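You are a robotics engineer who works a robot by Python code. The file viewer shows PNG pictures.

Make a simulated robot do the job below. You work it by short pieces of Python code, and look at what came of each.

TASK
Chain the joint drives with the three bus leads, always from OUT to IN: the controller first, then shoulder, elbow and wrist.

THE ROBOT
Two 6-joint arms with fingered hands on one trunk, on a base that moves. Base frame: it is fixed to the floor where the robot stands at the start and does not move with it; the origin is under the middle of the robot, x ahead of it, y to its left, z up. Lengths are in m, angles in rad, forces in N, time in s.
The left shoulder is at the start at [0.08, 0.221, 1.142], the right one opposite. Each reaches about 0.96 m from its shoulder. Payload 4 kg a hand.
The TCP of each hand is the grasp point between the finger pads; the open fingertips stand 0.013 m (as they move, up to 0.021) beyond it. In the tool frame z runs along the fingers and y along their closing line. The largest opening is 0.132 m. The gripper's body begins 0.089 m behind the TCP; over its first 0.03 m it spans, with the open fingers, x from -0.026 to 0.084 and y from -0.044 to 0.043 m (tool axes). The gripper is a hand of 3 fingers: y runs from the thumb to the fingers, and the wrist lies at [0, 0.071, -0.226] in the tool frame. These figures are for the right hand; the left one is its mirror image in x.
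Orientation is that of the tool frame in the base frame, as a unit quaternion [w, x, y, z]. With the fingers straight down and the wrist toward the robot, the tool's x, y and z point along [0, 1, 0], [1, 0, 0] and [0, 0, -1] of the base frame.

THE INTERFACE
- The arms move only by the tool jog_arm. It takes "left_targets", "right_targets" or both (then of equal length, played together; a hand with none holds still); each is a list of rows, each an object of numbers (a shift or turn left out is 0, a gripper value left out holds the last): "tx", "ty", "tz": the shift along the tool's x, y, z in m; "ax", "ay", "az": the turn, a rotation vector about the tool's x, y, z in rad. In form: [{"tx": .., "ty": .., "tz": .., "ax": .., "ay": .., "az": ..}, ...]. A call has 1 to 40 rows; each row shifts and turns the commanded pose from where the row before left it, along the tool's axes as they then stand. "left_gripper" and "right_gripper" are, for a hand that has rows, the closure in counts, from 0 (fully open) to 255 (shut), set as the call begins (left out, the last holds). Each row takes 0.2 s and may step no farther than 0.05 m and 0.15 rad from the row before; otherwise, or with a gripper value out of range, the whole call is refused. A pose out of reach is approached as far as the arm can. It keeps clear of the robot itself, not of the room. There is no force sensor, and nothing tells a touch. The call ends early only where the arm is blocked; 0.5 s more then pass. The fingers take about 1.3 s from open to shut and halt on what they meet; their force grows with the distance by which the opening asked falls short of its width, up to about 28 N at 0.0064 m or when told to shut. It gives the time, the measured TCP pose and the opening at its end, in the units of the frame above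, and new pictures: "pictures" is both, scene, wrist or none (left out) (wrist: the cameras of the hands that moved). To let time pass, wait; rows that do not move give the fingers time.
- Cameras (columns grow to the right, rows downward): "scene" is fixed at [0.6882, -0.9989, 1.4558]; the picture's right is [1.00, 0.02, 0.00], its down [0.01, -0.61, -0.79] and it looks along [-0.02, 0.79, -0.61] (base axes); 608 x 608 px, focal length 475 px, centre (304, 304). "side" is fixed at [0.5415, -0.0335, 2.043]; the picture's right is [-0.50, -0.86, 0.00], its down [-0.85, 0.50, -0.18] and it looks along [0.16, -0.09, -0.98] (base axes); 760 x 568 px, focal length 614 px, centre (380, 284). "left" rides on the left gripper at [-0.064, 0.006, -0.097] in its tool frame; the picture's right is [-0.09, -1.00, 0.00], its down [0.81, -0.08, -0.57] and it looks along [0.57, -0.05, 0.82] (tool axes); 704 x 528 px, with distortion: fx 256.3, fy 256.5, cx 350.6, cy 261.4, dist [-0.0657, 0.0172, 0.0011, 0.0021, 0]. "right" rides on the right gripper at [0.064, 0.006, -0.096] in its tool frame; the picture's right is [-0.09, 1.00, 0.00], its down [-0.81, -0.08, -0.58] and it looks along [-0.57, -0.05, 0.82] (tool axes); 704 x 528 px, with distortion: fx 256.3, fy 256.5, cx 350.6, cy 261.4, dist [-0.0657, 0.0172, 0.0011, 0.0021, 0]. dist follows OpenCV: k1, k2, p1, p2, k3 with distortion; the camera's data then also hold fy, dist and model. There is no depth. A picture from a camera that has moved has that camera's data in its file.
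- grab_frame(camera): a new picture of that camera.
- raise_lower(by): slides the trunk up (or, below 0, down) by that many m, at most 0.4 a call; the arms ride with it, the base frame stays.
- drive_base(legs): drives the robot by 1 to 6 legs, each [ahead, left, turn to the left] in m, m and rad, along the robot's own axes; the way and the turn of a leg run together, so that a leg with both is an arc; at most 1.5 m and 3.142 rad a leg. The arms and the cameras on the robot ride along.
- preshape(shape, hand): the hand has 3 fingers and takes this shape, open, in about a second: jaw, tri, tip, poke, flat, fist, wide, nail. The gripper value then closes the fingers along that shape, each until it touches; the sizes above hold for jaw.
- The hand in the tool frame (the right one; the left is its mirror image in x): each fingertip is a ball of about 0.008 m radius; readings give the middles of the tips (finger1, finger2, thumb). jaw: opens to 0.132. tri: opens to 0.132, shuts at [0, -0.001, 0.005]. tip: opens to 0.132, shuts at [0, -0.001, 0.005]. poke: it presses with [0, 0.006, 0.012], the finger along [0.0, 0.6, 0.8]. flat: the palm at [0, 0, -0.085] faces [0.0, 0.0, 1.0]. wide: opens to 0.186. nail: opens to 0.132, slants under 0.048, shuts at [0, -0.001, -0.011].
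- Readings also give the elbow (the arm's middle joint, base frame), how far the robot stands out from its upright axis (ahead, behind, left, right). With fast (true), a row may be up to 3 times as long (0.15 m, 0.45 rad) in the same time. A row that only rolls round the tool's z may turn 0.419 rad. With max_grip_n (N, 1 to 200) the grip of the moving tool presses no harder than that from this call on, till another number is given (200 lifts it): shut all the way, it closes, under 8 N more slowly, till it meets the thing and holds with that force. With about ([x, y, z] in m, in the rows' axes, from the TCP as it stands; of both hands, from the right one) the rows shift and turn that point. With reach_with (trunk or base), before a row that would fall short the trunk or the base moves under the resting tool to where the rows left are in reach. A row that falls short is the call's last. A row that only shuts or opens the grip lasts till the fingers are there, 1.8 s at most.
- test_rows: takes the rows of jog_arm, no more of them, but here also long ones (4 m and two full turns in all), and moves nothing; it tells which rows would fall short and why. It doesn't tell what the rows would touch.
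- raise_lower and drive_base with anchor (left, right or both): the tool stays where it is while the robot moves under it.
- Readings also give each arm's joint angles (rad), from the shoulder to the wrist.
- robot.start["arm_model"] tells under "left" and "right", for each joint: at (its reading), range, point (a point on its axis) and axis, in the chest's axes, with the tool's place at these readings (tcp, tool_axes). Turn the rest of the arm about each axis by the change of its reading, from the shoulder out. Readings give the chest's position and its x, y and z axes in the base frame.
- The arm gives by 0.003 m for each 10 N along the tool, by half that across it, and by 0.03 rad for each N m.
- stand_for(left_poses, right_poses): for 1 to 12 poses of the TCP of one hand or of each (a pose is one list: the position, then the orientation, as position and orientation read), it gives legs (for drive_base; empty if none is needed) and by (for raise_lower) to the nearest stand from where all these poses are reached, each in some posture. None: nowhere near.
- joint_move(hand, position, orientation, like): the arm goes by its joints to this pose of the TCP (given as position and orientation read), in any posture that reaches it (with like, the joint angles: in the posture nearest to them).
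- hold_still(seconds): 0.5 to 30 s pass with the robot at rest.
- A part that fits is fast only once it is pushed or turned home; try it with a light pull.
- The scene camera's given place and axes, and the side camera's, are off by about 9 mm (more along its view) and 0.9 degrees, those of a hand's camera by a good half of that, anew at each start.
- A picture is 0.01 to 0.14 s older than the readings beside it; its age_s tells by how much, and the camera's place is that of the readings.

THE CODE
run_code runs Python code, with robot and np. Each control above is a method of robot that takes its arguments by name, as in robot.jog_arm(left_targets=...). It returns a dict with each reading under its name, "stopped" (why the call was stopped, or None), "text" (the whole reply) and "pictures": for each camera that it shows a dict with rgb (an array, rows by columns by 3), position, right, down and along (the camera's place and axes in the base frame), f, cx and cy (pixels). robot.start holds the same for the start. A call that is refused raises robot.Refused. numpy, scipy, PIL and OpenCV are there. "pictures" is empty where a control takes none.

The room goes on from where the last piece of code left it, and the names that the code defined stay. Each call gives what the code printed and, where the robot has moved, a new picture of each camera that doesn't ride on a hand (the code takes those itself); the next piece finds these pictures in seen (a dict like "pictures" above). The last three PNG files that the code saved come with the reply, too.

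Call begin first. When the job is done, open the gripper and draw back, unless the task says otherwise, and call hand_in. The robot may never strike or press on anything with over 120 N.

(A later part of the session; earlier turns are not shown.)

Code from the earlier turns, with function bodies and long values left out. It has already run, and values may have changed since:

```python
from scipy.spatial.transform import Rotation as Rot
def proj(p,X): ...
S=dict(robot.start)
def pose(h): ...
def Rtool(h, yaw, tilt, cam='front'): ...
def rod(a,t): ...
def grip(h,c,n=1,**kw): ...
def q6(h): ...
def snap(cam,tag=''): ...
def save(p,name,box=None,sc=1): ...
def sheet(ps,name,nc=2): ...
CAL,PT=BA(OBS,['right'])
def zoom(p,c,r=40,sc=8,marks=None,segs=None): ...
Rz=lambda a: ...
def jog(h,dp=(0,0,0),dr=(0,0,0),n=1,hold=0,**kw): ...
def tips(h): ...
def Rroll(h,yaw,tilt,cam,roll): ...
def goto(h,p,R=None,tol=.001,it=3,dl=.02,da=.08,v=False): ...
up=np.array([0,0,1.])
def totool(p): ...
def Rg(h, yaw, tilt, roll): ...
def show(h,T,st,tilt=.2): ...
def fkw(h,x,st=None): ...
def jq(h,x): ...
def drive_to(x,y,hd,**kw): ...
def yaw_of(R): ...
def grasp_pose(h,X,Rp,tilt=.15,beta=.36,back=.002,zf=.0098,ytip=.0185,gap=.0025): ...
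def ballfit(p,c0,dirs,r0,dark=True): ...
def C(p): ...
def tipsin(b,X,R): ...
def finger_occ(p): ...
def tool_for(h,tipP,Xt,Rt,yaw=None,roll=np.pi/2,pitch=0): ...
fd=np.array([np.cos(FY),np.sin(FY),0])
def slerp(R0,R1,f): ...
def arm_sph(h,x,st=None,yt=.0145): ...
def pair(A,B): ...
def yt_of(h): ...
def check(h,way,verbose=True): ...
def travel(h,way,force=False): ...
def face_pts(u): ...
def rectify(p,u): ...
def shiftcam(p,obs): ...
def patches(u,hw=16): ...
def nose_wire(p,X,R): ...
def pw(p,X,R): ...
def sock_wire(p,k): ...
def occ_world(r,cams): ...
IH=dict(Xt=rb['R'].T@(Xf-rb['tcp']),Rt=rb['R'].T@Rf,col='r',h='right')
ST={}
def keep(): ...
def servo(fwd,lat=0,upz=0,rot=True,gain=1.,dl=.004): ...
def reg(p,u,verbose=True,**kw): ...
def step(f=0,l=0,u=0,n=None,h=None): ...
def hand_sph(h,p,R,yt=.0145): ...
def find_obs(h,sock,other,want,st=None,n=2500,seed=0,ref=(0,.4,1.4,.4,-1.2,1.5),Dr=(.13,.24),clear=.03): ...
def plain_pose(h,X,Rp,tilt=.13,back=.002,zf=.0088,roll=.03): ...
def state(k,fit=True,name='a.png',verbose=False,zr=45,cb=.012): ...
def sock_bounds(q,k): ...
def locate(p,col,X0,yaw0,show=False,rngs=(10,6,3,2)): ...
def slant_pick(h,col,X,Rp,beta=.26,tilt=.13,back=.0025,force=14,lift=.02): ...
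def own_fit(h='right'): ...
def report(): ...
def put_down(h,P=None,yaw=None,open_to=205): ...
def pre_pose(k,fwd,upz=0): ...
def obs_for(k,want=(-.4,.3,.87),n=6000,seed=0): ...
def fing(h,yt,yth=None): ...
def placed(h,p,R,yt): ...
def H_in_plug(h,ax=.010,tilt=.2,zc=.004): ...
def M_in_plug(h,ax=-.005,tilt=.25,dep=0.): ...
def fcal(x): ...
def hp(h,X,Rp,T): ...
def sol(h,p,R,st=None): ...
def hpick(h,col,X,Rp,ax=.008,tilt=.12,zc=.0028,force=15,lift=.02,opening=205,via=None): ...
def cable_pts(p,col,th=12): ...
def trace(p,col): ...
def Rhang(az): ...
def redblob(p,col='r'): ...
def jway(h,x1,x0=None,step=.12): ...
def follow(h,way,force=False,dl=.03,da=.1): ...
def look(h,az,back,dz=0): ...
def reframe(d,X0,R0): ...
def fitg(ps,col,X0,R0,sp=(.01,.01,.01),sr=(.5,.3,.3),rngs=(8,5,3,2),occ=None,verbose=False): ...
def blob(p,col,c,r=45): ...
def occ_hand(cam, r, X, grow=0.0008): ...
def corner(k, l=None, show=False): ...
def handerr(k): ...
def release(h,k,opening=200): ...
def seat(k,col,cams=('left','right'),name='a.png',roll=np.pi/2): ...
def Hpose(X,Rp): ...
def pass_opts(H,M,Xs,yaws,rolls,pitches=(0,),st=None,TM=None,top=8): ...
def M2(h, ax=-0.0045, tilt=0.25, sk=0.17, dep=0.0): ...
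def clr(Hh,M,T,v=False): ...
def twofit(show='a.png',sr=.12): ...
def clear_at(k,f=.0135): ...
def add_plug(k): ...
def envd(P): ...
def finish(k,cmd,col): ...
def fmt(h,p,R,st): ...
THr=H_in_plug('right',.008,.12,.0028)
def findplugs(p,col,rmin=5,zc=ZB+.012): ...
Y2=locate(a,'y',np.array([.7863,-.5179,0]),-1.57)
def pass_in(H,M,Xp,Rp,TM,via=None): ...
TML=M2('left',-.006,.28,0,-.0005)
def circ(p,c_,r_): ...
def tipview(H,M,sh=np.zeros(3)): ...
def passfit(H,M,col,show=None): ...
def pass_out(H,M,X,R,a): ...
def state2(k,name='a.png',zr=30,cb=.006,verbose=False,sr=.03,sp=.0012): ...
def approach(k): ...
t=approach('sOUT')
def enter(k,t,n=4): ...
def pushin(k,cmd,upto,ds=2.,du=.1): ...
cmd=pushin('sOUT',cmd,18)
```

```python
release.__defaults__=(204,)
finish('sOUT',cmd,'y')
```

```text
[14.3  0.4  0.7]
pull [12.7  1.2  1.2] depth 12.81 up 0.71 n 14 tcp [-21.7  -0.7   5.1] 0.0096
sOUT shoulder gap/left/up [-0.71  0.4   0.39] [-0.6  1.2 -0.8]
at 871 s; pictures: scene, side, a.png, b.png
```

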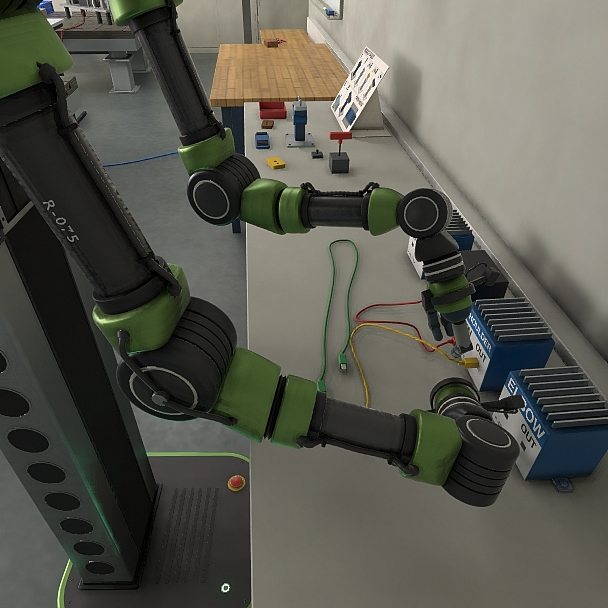

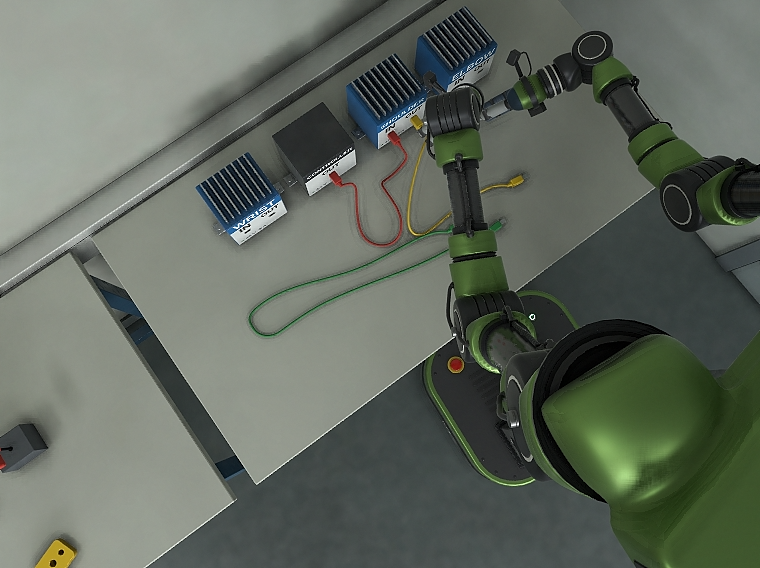

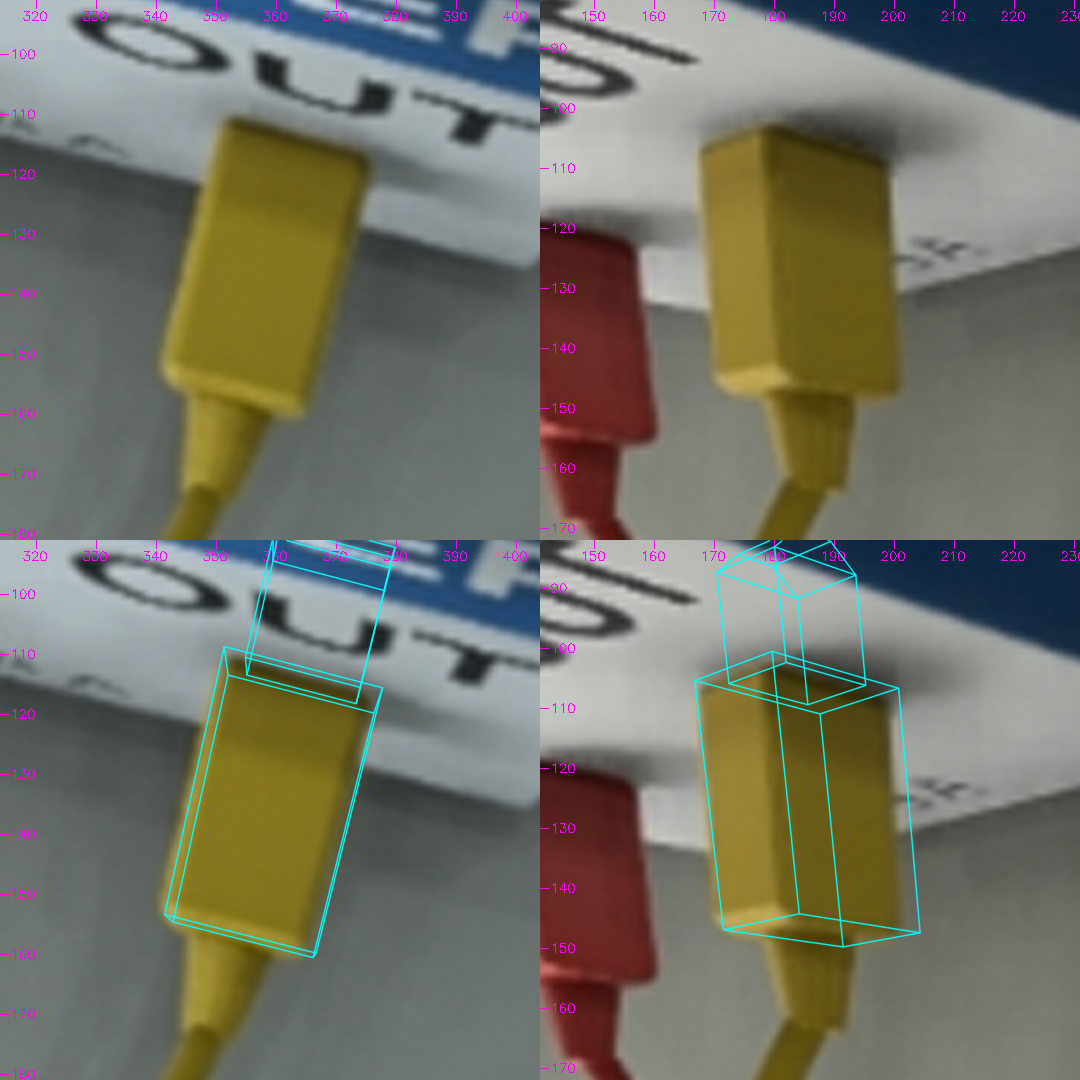

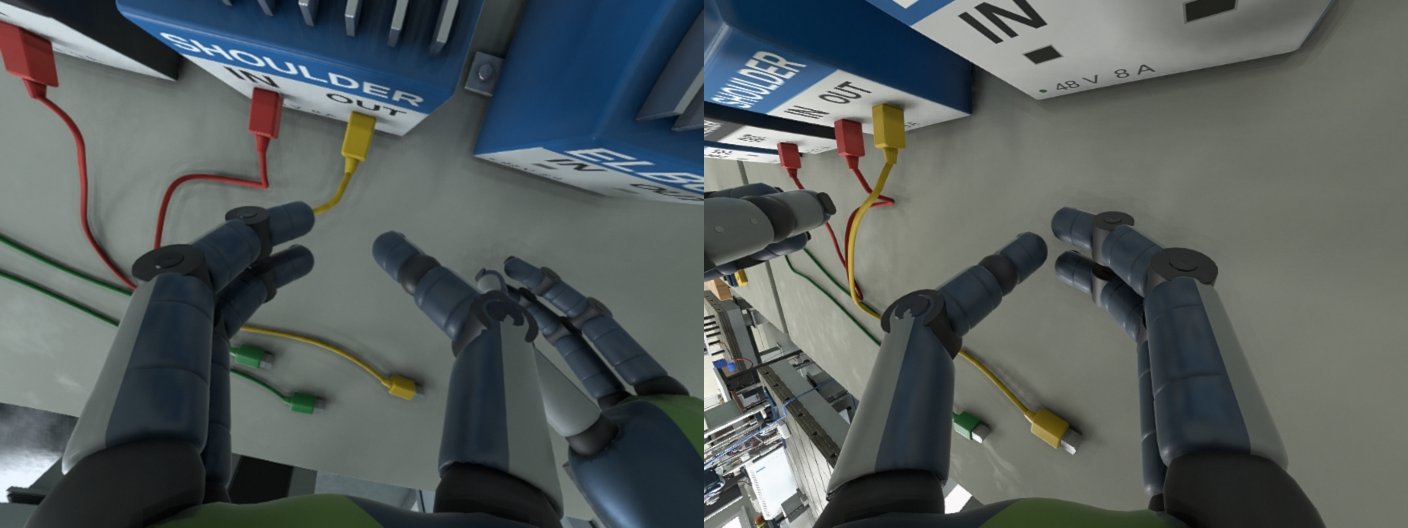

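```python
print(travel('right',[(pose('right')[0]+[-.04,-.02,.1],pose('right')[1]),((.85,-.64,1.0),Rtool('right',-.1,.4))]))
print(travel('left',[((.88,-.33,1.0),pose('left')[1]),((.84,-.2,1.04),Rtool('left',-.1,.5))]))
r=drive_to(.32,-.22,S['robot x, y, heading'][2]);print(r['stopped'])
G,R=hp('right',*Y2,THr);print(fmt('right',G,R,None))
grip('right',205,max_grip_n=200)
print(travel('right',[((.80,-.5,.95),Rtool('right',-.8,.1)),(G+.06*up,R)]))
a=C(snap('right'));print(findplugs(a,'y'));save(a,'a.png')
```

```text
right path: env 0.044 other 0.047 joint 0.32 j6 1.55 [ 0.23 -0.12  2.15  0.74 -1.68  1.54]
True
left path: env 0.057 other 0.145 joint 0.19 j6 1.24 [ 0.22 -0.09  2.21  0.85 -1.82  1.39]
True
base [0.3189, -0.2193, 0.029] [0.3206, -0.2177, 1.4669]
None
[([0.38, -0.13, 1.66, 0.36, -0.91, 2.75], 0.09)]
right path: env 0.060 other 0.277 joint 0.18 j6 1.07 [ 0.38 -0.14  1.85  0.32 -1.07  2.82]
True
[(array([ 0.7861, -0.5173,  0.8117]), array([347., 206.]), np.int32(376)), (array([0.51  , 1.7005, 0.8117]), array([439., 498.]), np.int32(42)), (array([0.7293, 1.8394, 0.8117]), array([405., 501.]), np.int32(89))]
at 885 s; pictures: scene, side, a.png
```

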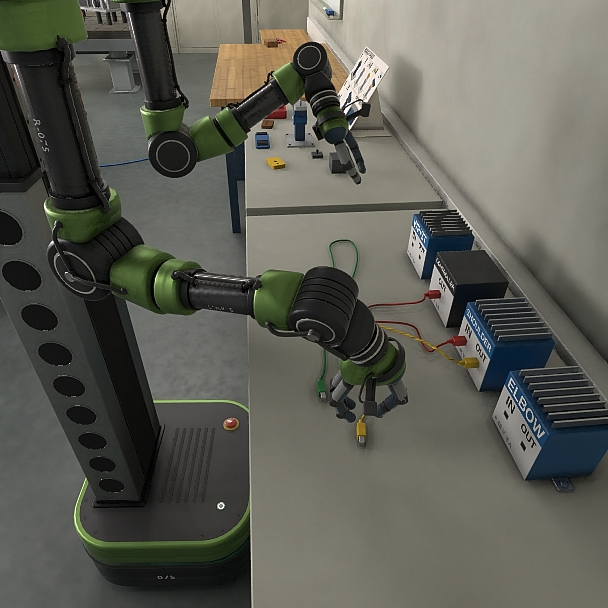

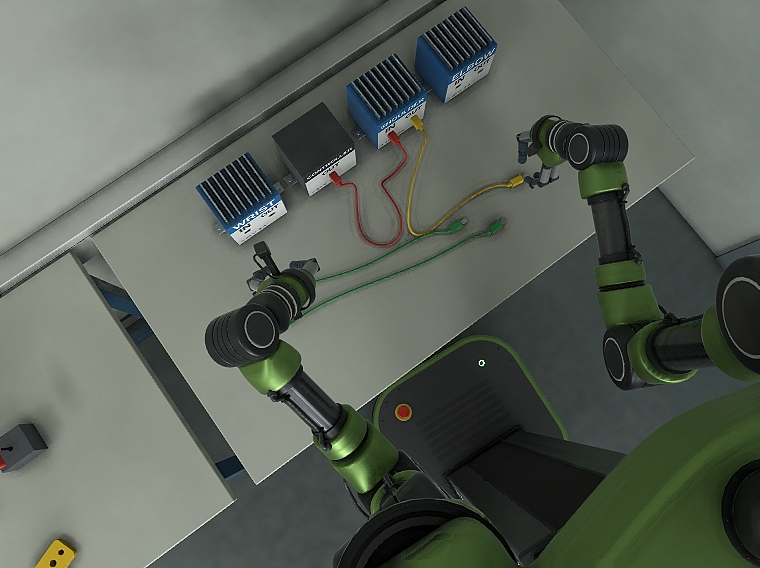

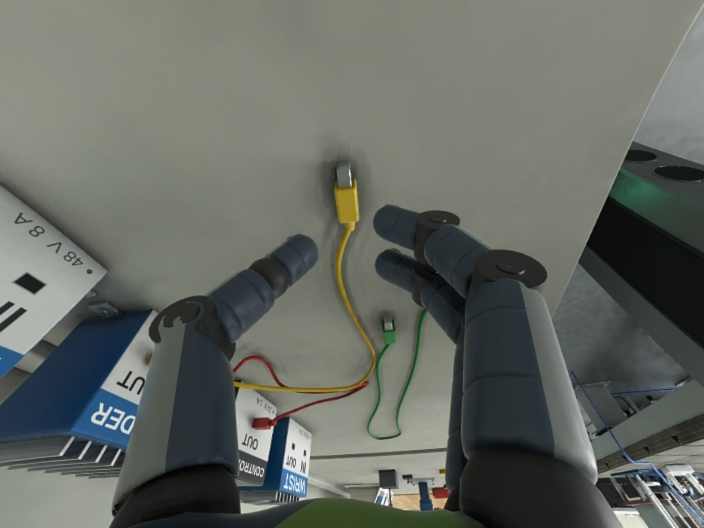

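```python
Y2=locate(a,'y',np.array([.7861,-.5173,0]),-1.6)
print(hpick('right','y',*Y2,zc=.0024));d=own_fit('right')
```

```text
X [ 0.7861 -0.5192  0.8077] ypr [-1.5995  0.      0.    ] d [0.0255 0.0135 0.016 ] n 90 med 0.24
right path: env 0.044 other 0.278 joint 0.22 j6 1.04 [ 0.38 -0.14  1.8   0.35 -1.04  2.78]
X [ 0.787  -0.5175  0.8077] ypr [-1.5903  0.      0.    ] d [0.0255 0.0135 0.016 ] n 97 med 0.28
before [[20.5, -21.3, 2.2], [-3.2, -21.8, 4.7], [8.5, 20.9, 4.3]]
X [ 0.7858 -0.5176  0.8077] ypr [-1.6801  0.      0.    ] d [0.0255 0.0135 0.016 ] n 55 med 0.36
closed [[21.6, -10.3, 2.7], [-3.2, -13.3, 3.1], [7.9, 12.5, 4.7]] 0.0111
lifted 0.0104
True
own fit shift [0.1 0.4 0.3] [6.7 0.4 0.6]
in-grasp roll -6.5 tilt -6.4 tips [[21.4, -10.8, 1.9], [-3.5, -13.2, 4.4], [7.9, 12.5, 3.1]]
at 893 s; pictures: scene, side, a.png
```

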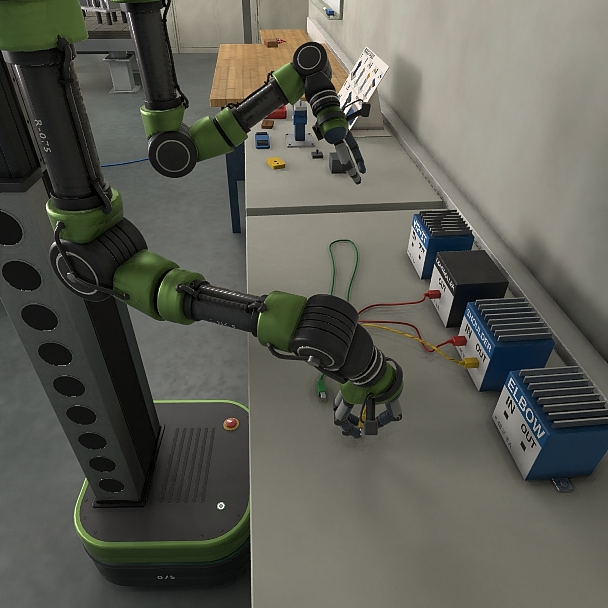

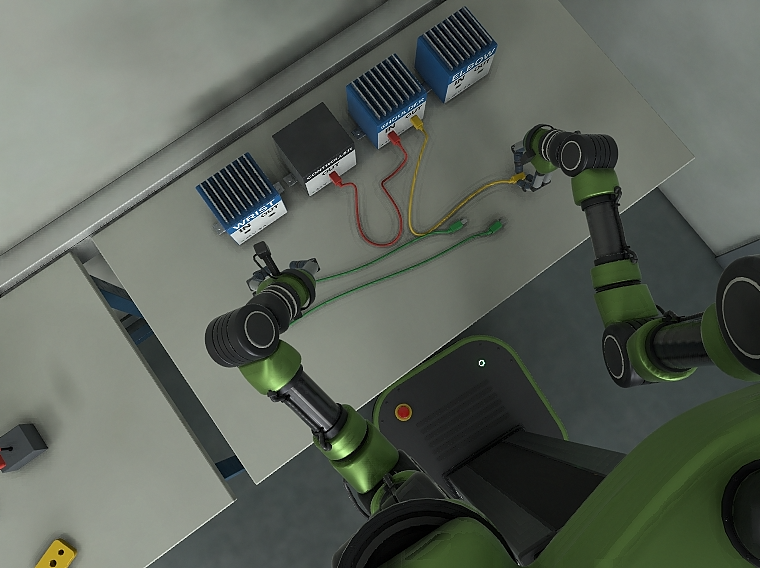

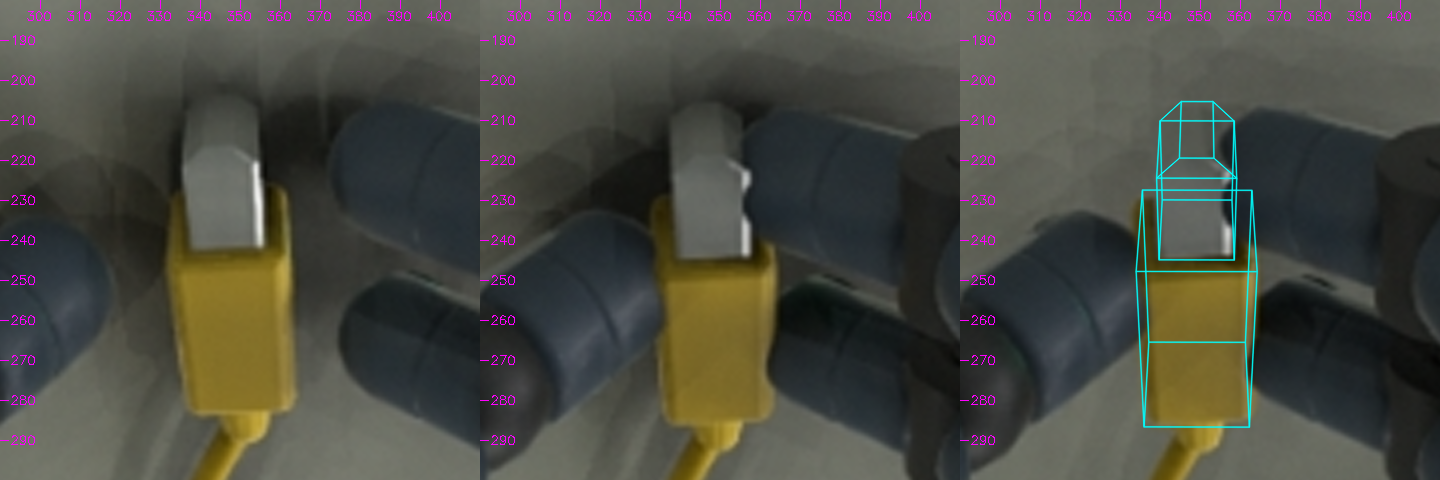

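```python
print(travel('right',[Hpose(np.array([.80,-.51,.89]),Rz(-1.2)),Hpose(np.array([.85,-.52,.94]),Rz(-.3)@rod([1,0,0],.3))]))
r=drive_to(.37,-.47,S['robot x, y, heading'][2],anchor='right');print(r['stopped'],pose('right')[0],pose('left')[0],S['right_grip_width'])
d=own_fit('right')
def pass_in(H,M,Xp,Rp,TM,via=None):
    col=IH['col'];Hh=placed(H,*Hpose(np.zeros(3),np.eye(3)),.012);print('clear',[float(c_[0]) for c_ in clr(Hh,M,TM)])
    pm,Rm=hp(M,Xp,Rp,TM);ph,Rh_=Hpose(Xp,Rp)
    if not travel(H,[(ph,Rh_)]): return
    grip(M,200,max_grip_n=200)
    if not travel(M,(via or [])+[(pm-.08*Rm[:,2],Rm)]): return
    goto(H,ph,Rh_,it=1);goto(M,pm-.03*Rm[:,2],Rm,it=2,dl=.01)
    def tgt(X,R):
        l=pose(H);Xk=l[0]+l[1]@IH['Xt'];X=X-R[:,1]*((X-Xk)@R[:,1]);return hp(M,X,R,TM)
    X,R,a,im0=passfit(H,M,col);pm,Rm=tgt(X,R)
    goto(M,pm-.012*Rm[:,2],Rm,it=1,dl=.004)
    X,R,a,im1=passfit(H,M,col);pm,_=tgt(X,R)
    jog(M,pm-a['tcp'],n=4,hold=3)
    X,R,a,im2=passfit(H,M,col);sheet(im0+im2,'a.png');return X,R,a
res=pass_in('right','left',np.array([.86,-.51,.96]),Rz(-.3)@rod([1,0,0],.8),TML)
```

```text
right path: env 0.029 other 0.281 joint 0.08 j6 1.03 [ 0.44  0.31  1.47  0.91 -1.93  1.67]
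True
base [0.3694, -0.4693, 0.028] [0.3725, -0.471, 1.4666]
None [ 0.8562 -0.5278  0.9486] [ 0.8505 -0.2543  1.041 ] 0.0113
own fit shift [-0.3  0.9 -0.2] [-1.1  0.3 -1.1]
in-grasp roll -5.4 tilt -6.0 tips [[22.9, -9.9, 3.0], [-2.2, -12.4, 5.2], [6.9, 12.6, 2.7]]
clear [1.7, 3.3, 4.8, 4.0, 4.2]
right path: env 0.124 other 0.191 joint 0.46 j6 1.50 [ 0.09  0.    1.68  1.39 -1.5   1.71]
left path: env 0.143 other 0.032 joint 0.18 j6 1.70 [ 0.01  0.06  1.7   1.52 -1.7   1.56]
shift [ 1.2  0.  -0.3] turn [ 0.2 -1.2 -0.2] bias [-0.36 -0.26] M tips [[-2.6, 29.4, -22.0], [-26.3, 22.3, -21.6], [-14.1, 27.6, 23.5]] w 0.0113 0.0288
shift [ 1.5 -0.1  0.1] turn [-5.6 -1.   2.4] bias [-0.61 -0.04] M tips [[2.3, 15.7, -22.0], [-21.6, 9.7, -22.3], [-9.4, 9.4, 23.1]] w 0.0113 0.0288
shift [ 1.3 -0.2 -0.4] turn [-6.5 -1.2  2.5] bias [-0.68  0.09] M tips [[5.6, 5.4, -22.5], [-18.4, -0.5, -22.9], [-6.1, -1.5, 22.5]] w 0.0113 0.0288
at 914 s; pictures: scene, side, a.png
```

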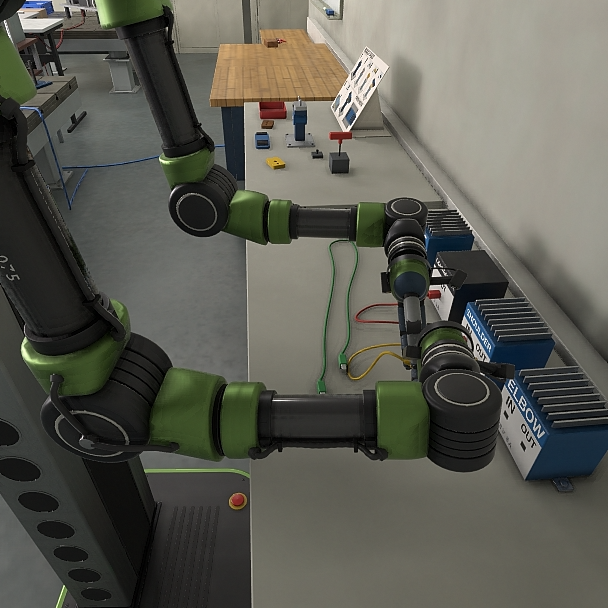

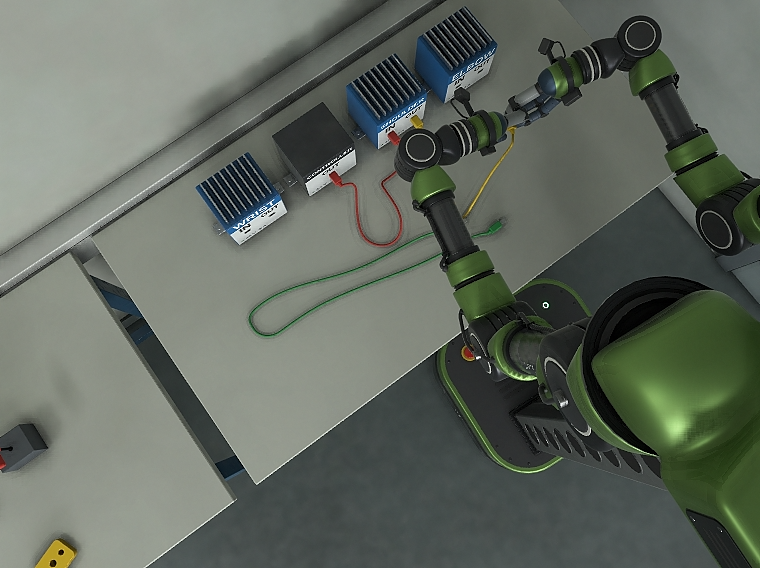

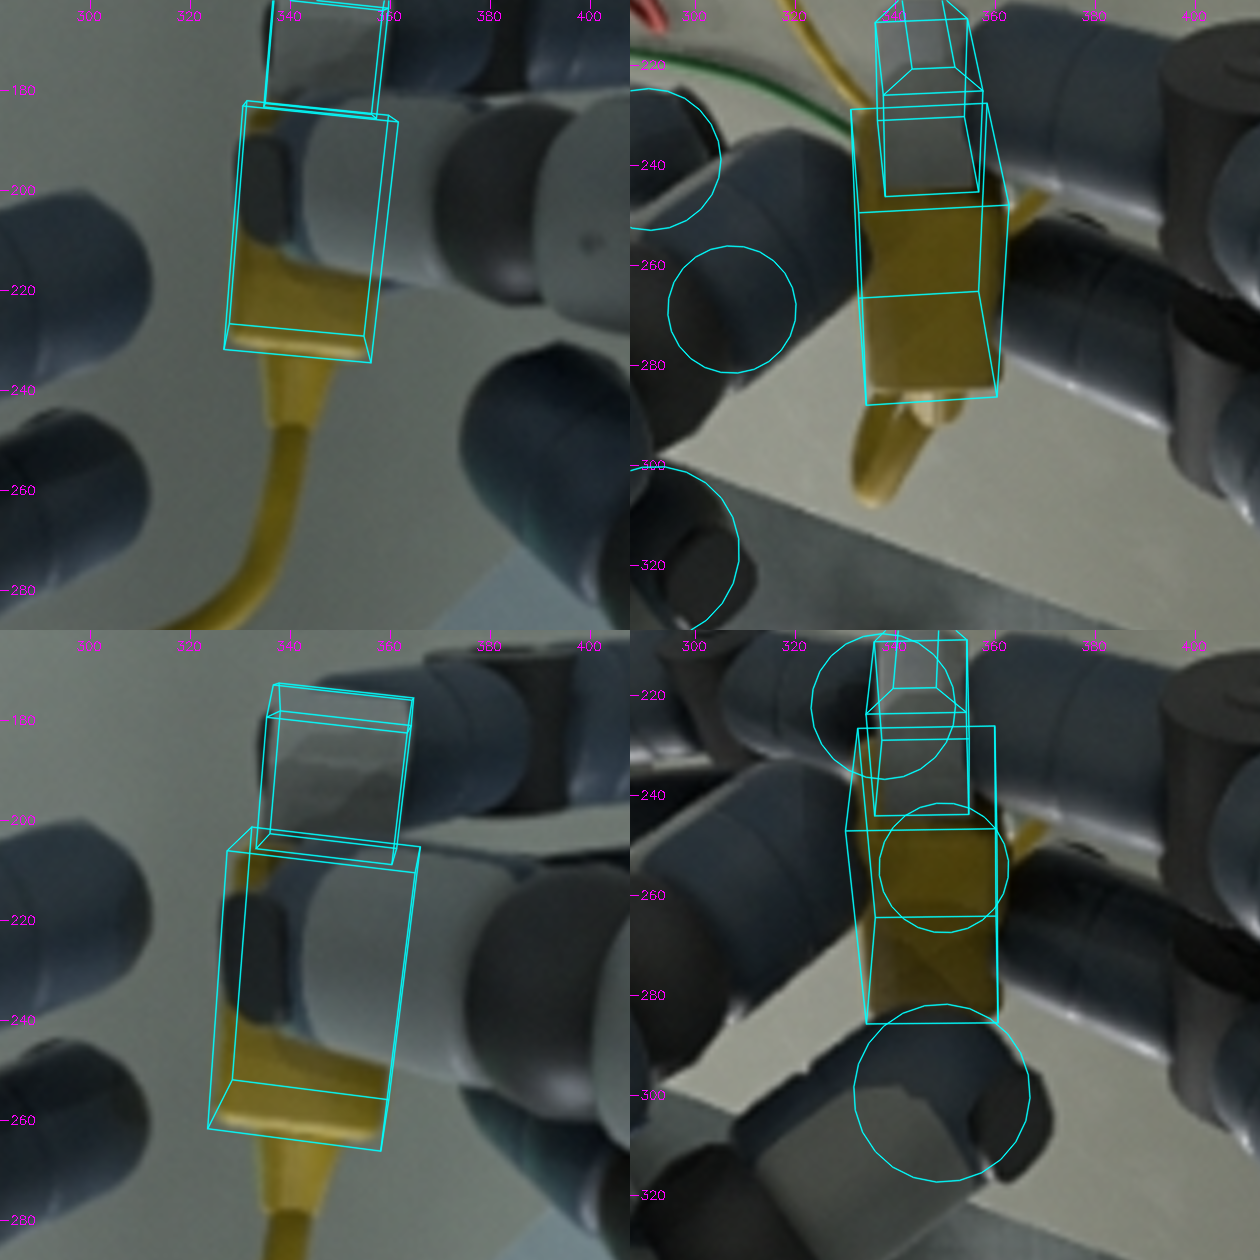

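```python
grip('left',255,max_grip_n=15)
X,R,a,im1=passfit('right','left','y');sheet(im1,'b.png')
pass_out('right','left',X,R,a)
clear_at('eIN')
ob=obs_for('eIN',want=(-.26,-.86,.42),n=20000)
for b in ob[:8]: print(round(b[1],3),b[2].round(2),b[3].round(3),b[5].round(2))
```

```text
shift [ 0.9  0.6 -1.2] turn [-3.4 -1.   0.2] bias [-1.19 -0.77] M tips [[5.0, 1.7, -13.0], [-18.1, -3.4, -11.4], [-6.6, -0.2, 14.9]] w 0.011 0.0121
shift [-0.1 -4.2  0.6] turn [-1.4 -6.1  3.1] n [58, 58] tips [[4.5, 7.2, -12.7], [-19.1, 2.0, -10.0], [-3.8, 3.6, 14.8]] w 0.0113
eIN [-0.45  0.48  0.99  0.45 -0.98  1.96] clear [-0.4  3.3  8.3  9.4] [0.009 0.011 0.009 0.011] cam [ 0.021 -0.     0.117] 0.963
big parts [ 22.5  17.5  13.8  56.7 106.8  27.7 272.6 275.9 206.9  96.4 418.5]
48 [(0.216, [-0.27, -0.84, 0.47], [0.3, 0.26, 1.08, 1.21, -1.64, 0.91]), (0.208, [-0.17, -0.83, 0.52], [0.27, 0.35, 1.01, 1.12, -1.7, 0.88])]
0.216 [-0.27 -0.84  0.47] [ 0.95  -0.643  0.849] [ 0.3   0.26  1.08  1.21 -1.64  0.91]
0.208 [-0.17 -0.83  0.52] [ 0.966 -0.644  0.854] [ 0.27  0.35  1.01  1.12 -1.7   0.88]
0.204 [-0.08 -0.85  0.51] [ 0.972 -0.641  0.856] [ 0.28  0.54  0.67  1.12 -1.8   0.77]
0.221 [-0.22 -0.84  0.49] [ 1.016 -0.656  0.849] [ 0.34  0.61  0.39  1.05 -1.65 -0.27]
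0.219 [-0.22 -0.81  0.54] [ 0.974 -0.658  0.855] [ 0.29  0.29  1.1   1.07 -1.68  0.69]
0.182 [-0.4  -0.69  0.6 ] [ 0.981 -0.606  0.847] [ 0.24  0.34  0.89  1.04 -1.68 -0.  ]
0.225 [-0.33 -0.82  0.47] [ 0.995 -0.662  0.846] [ 0.35  0.35  0.84  1.1  -1.64 -0.04]
0.212 [-0.18 -0.79  0.59] [ 0.978 -0.651  0.861] [ 0.26  0.29  1.14  1.04 -1.66  0.77]
at 919 s; pictures: scene, side, b.png, a.png
```

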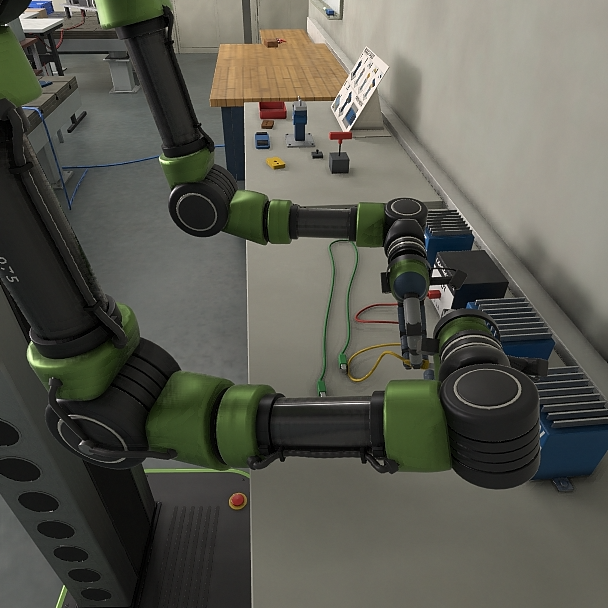

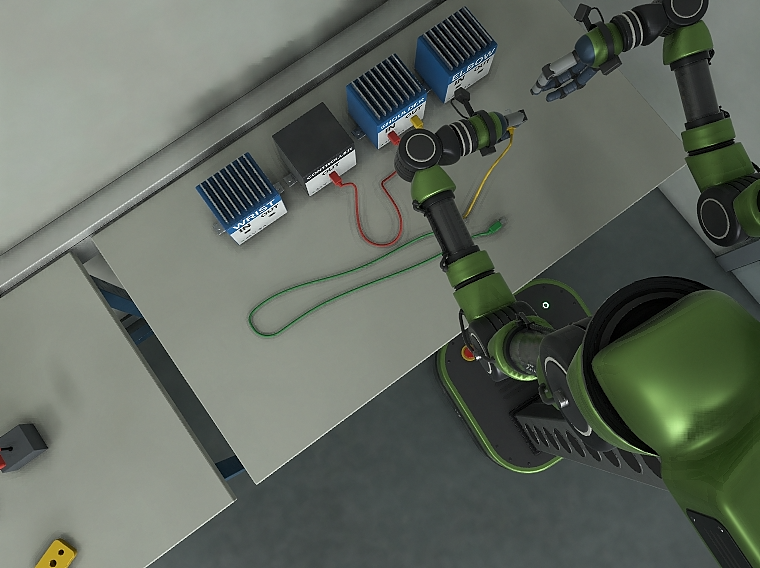

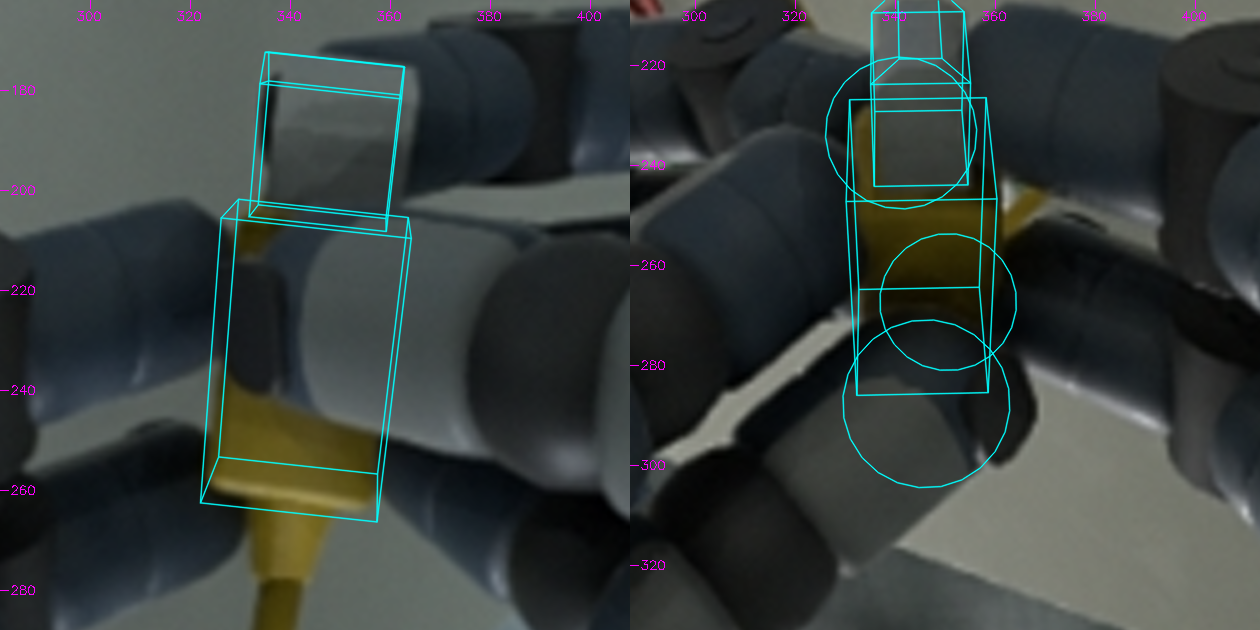

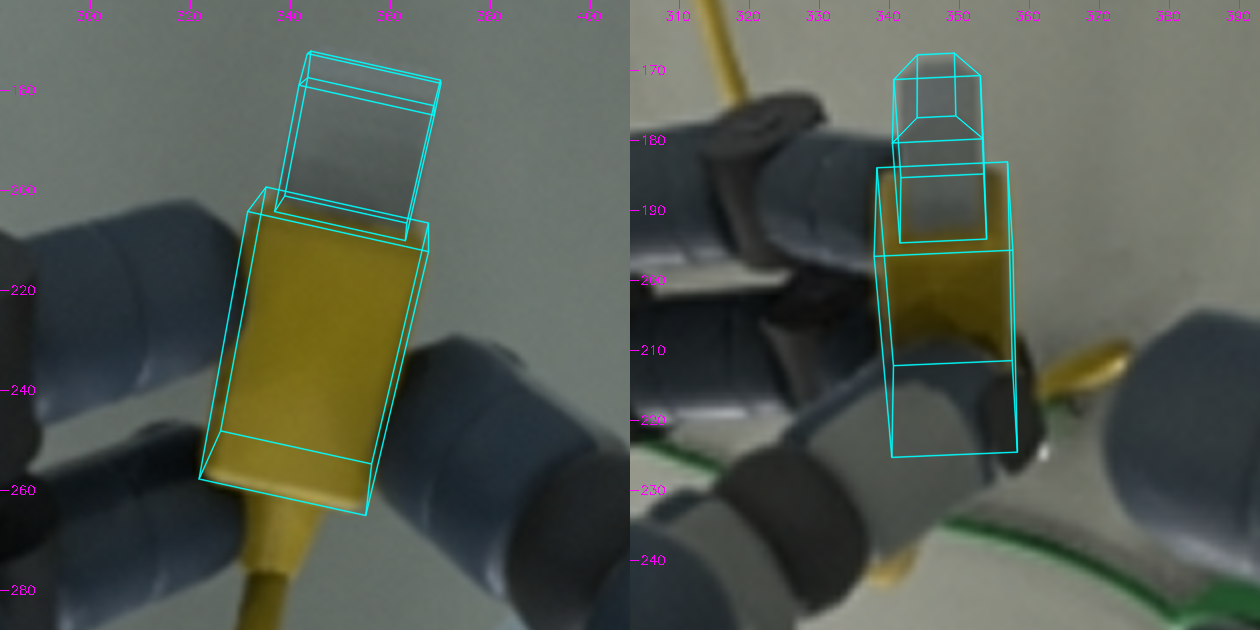

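```python
print(np.degrees(Rot.from_matrix(IH['Rt']@TML[1]).as_rotvec()@IH['Rt']))
def stage(k,o,via,vo=(-.03,-.02,.09)):
    h=IH['h'];ot='left' if h=='right' else 'right';grip(ot,250)
    pp,Rpp=pre_pose(k,-.04)
    ok=travel(h,[(via,slerp(pose(h)[1],Rpp,.6)),(pp+[-.02,0,.06],Rpp),(pp,Rpp)])
    if ok and travel(ot,[(o[3]+vo,o[4]),(o[3],o[4])]):
        goto(h,*pre_pose(k,-.016),dl=.008)
        ST.pop('cx',None);state2(k,None,sp=.003);keep();state2(k,zr=45,cb=.014,verbose=True,sp=.002)
stage('eIN',ob[0],(.88,-.5,.96))
```

```text
[-4.6808 -6.5876  3.603 ]
left path: env 0.024 other 0.004 joint 0.49 j6 1.03 [-0.5   0.33  1.22  0.4  -1.03  2.06]
NOT MOVED
at 921 s; pictures: scene, side
```

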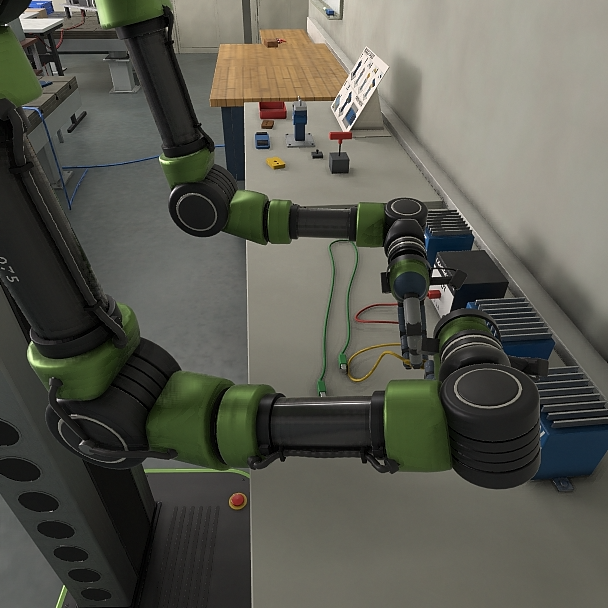

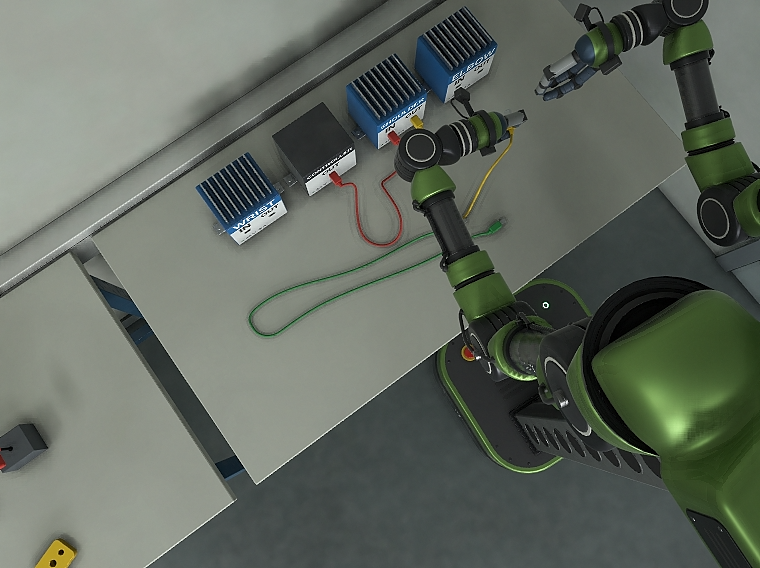

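```python
o=ob[0]
if travel('right',[(o[3]+[-.03,-.02,.09],o[4])]): stage('eIN',o,(.88,-.5,.96))
```

```text
right path: env 0.107 other 0.051 joint 0.20 j6 1.70 [ 0.37  0.14  1.51  1.25 -1.81  1.18]
left path: env 0.024 other 0.061 joint 0.49 j6 1.03 [-0.5   0.33  1.22  0.4  -1.03  2.06]
right path: env 0.028 other 0.038 joint 0.20 j6 1.64 [ 0.3   0.26  1.08  1.21 -1.64  0.91]
tip [-16.55  -0.04   4.03] deg [-1.6 -0.2 -1.3] slip [1.2 0.6 3.7] cam [0.2 0.3 0.1] bias -0.61 w 0.011 n [59, 50]
reg left 95 med px 0.11 [-1.9  0.5  1.1  0.6 -4.1 -4.4]
reg right 137 med px 0.07 [-0.9  2.3  0.  -3.7  3.6 -4.9]
tip [-16.57  -0.22   4.1 ] deg [-1.7 -0.3 -1.4] slip [ 0.  -0.   0.1] cam [0.1 0.2 0. ] bias -0.65 w 0.011 n [59, 50]
at 932 s; pictures: scene, side, a.png
```

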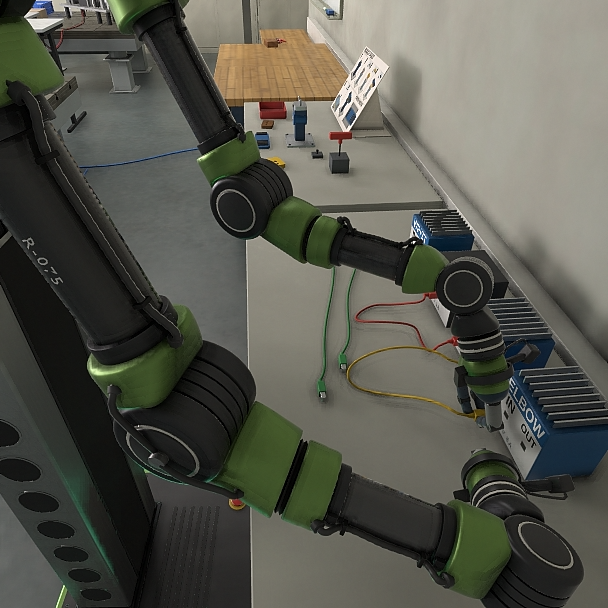

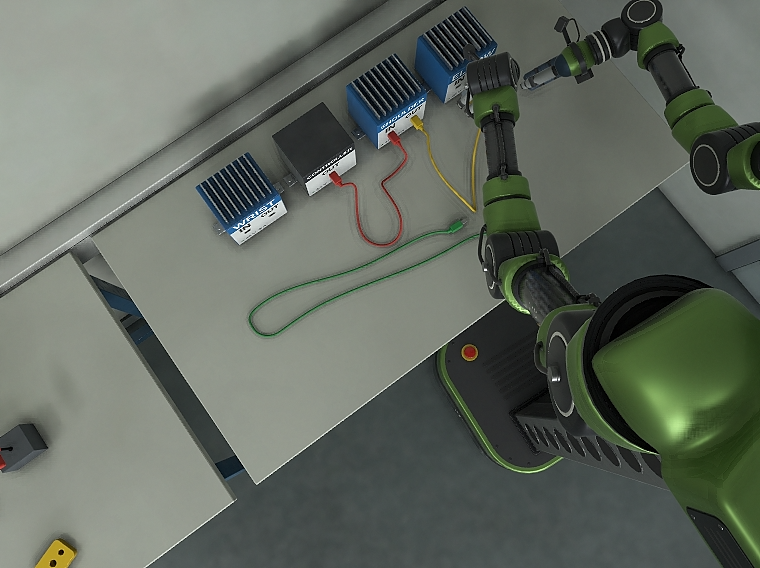

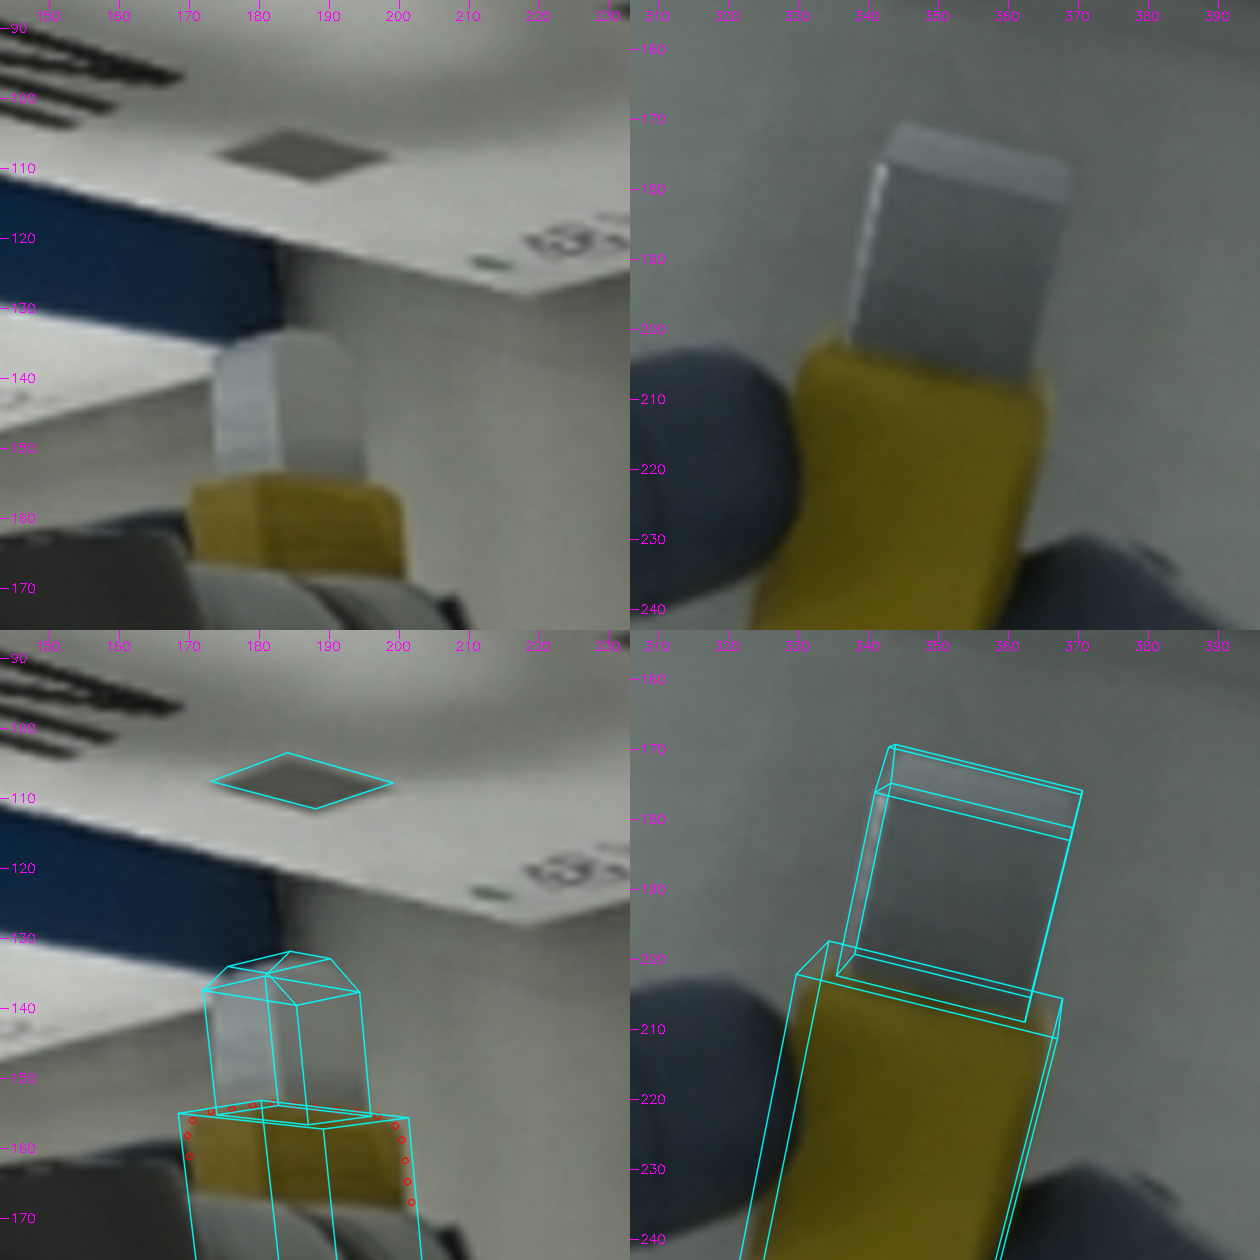

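```python
t=approach('eIN')
```

```text
tip [-7.45  1.64  0.26] deg [ 0.  -0.  -0.4] slip [-0.3  0.  -1.3] cam [ 0.5 -0.3 -0.5] bias -0.34 w 0.011 n [57, 38]
tip [-3.69 -0.69 -0.24] deg [ 0.  -0.2 -0.4] slip [ 0.1 -0.   0.6] cam [-0.5  0.2  0.2] bias -0.44 w 0.011 n [56, 28]
tip [-1.48  0.01 -1.03] deg [ 0.1  0.3 -0.4] slip [0.1 0.  0.2] cam [ 0.5 -0.2 -0.1] bias -0.36 w 0.011 n [56, 31]
at 936 s; pictures: scene, side, a.png
```

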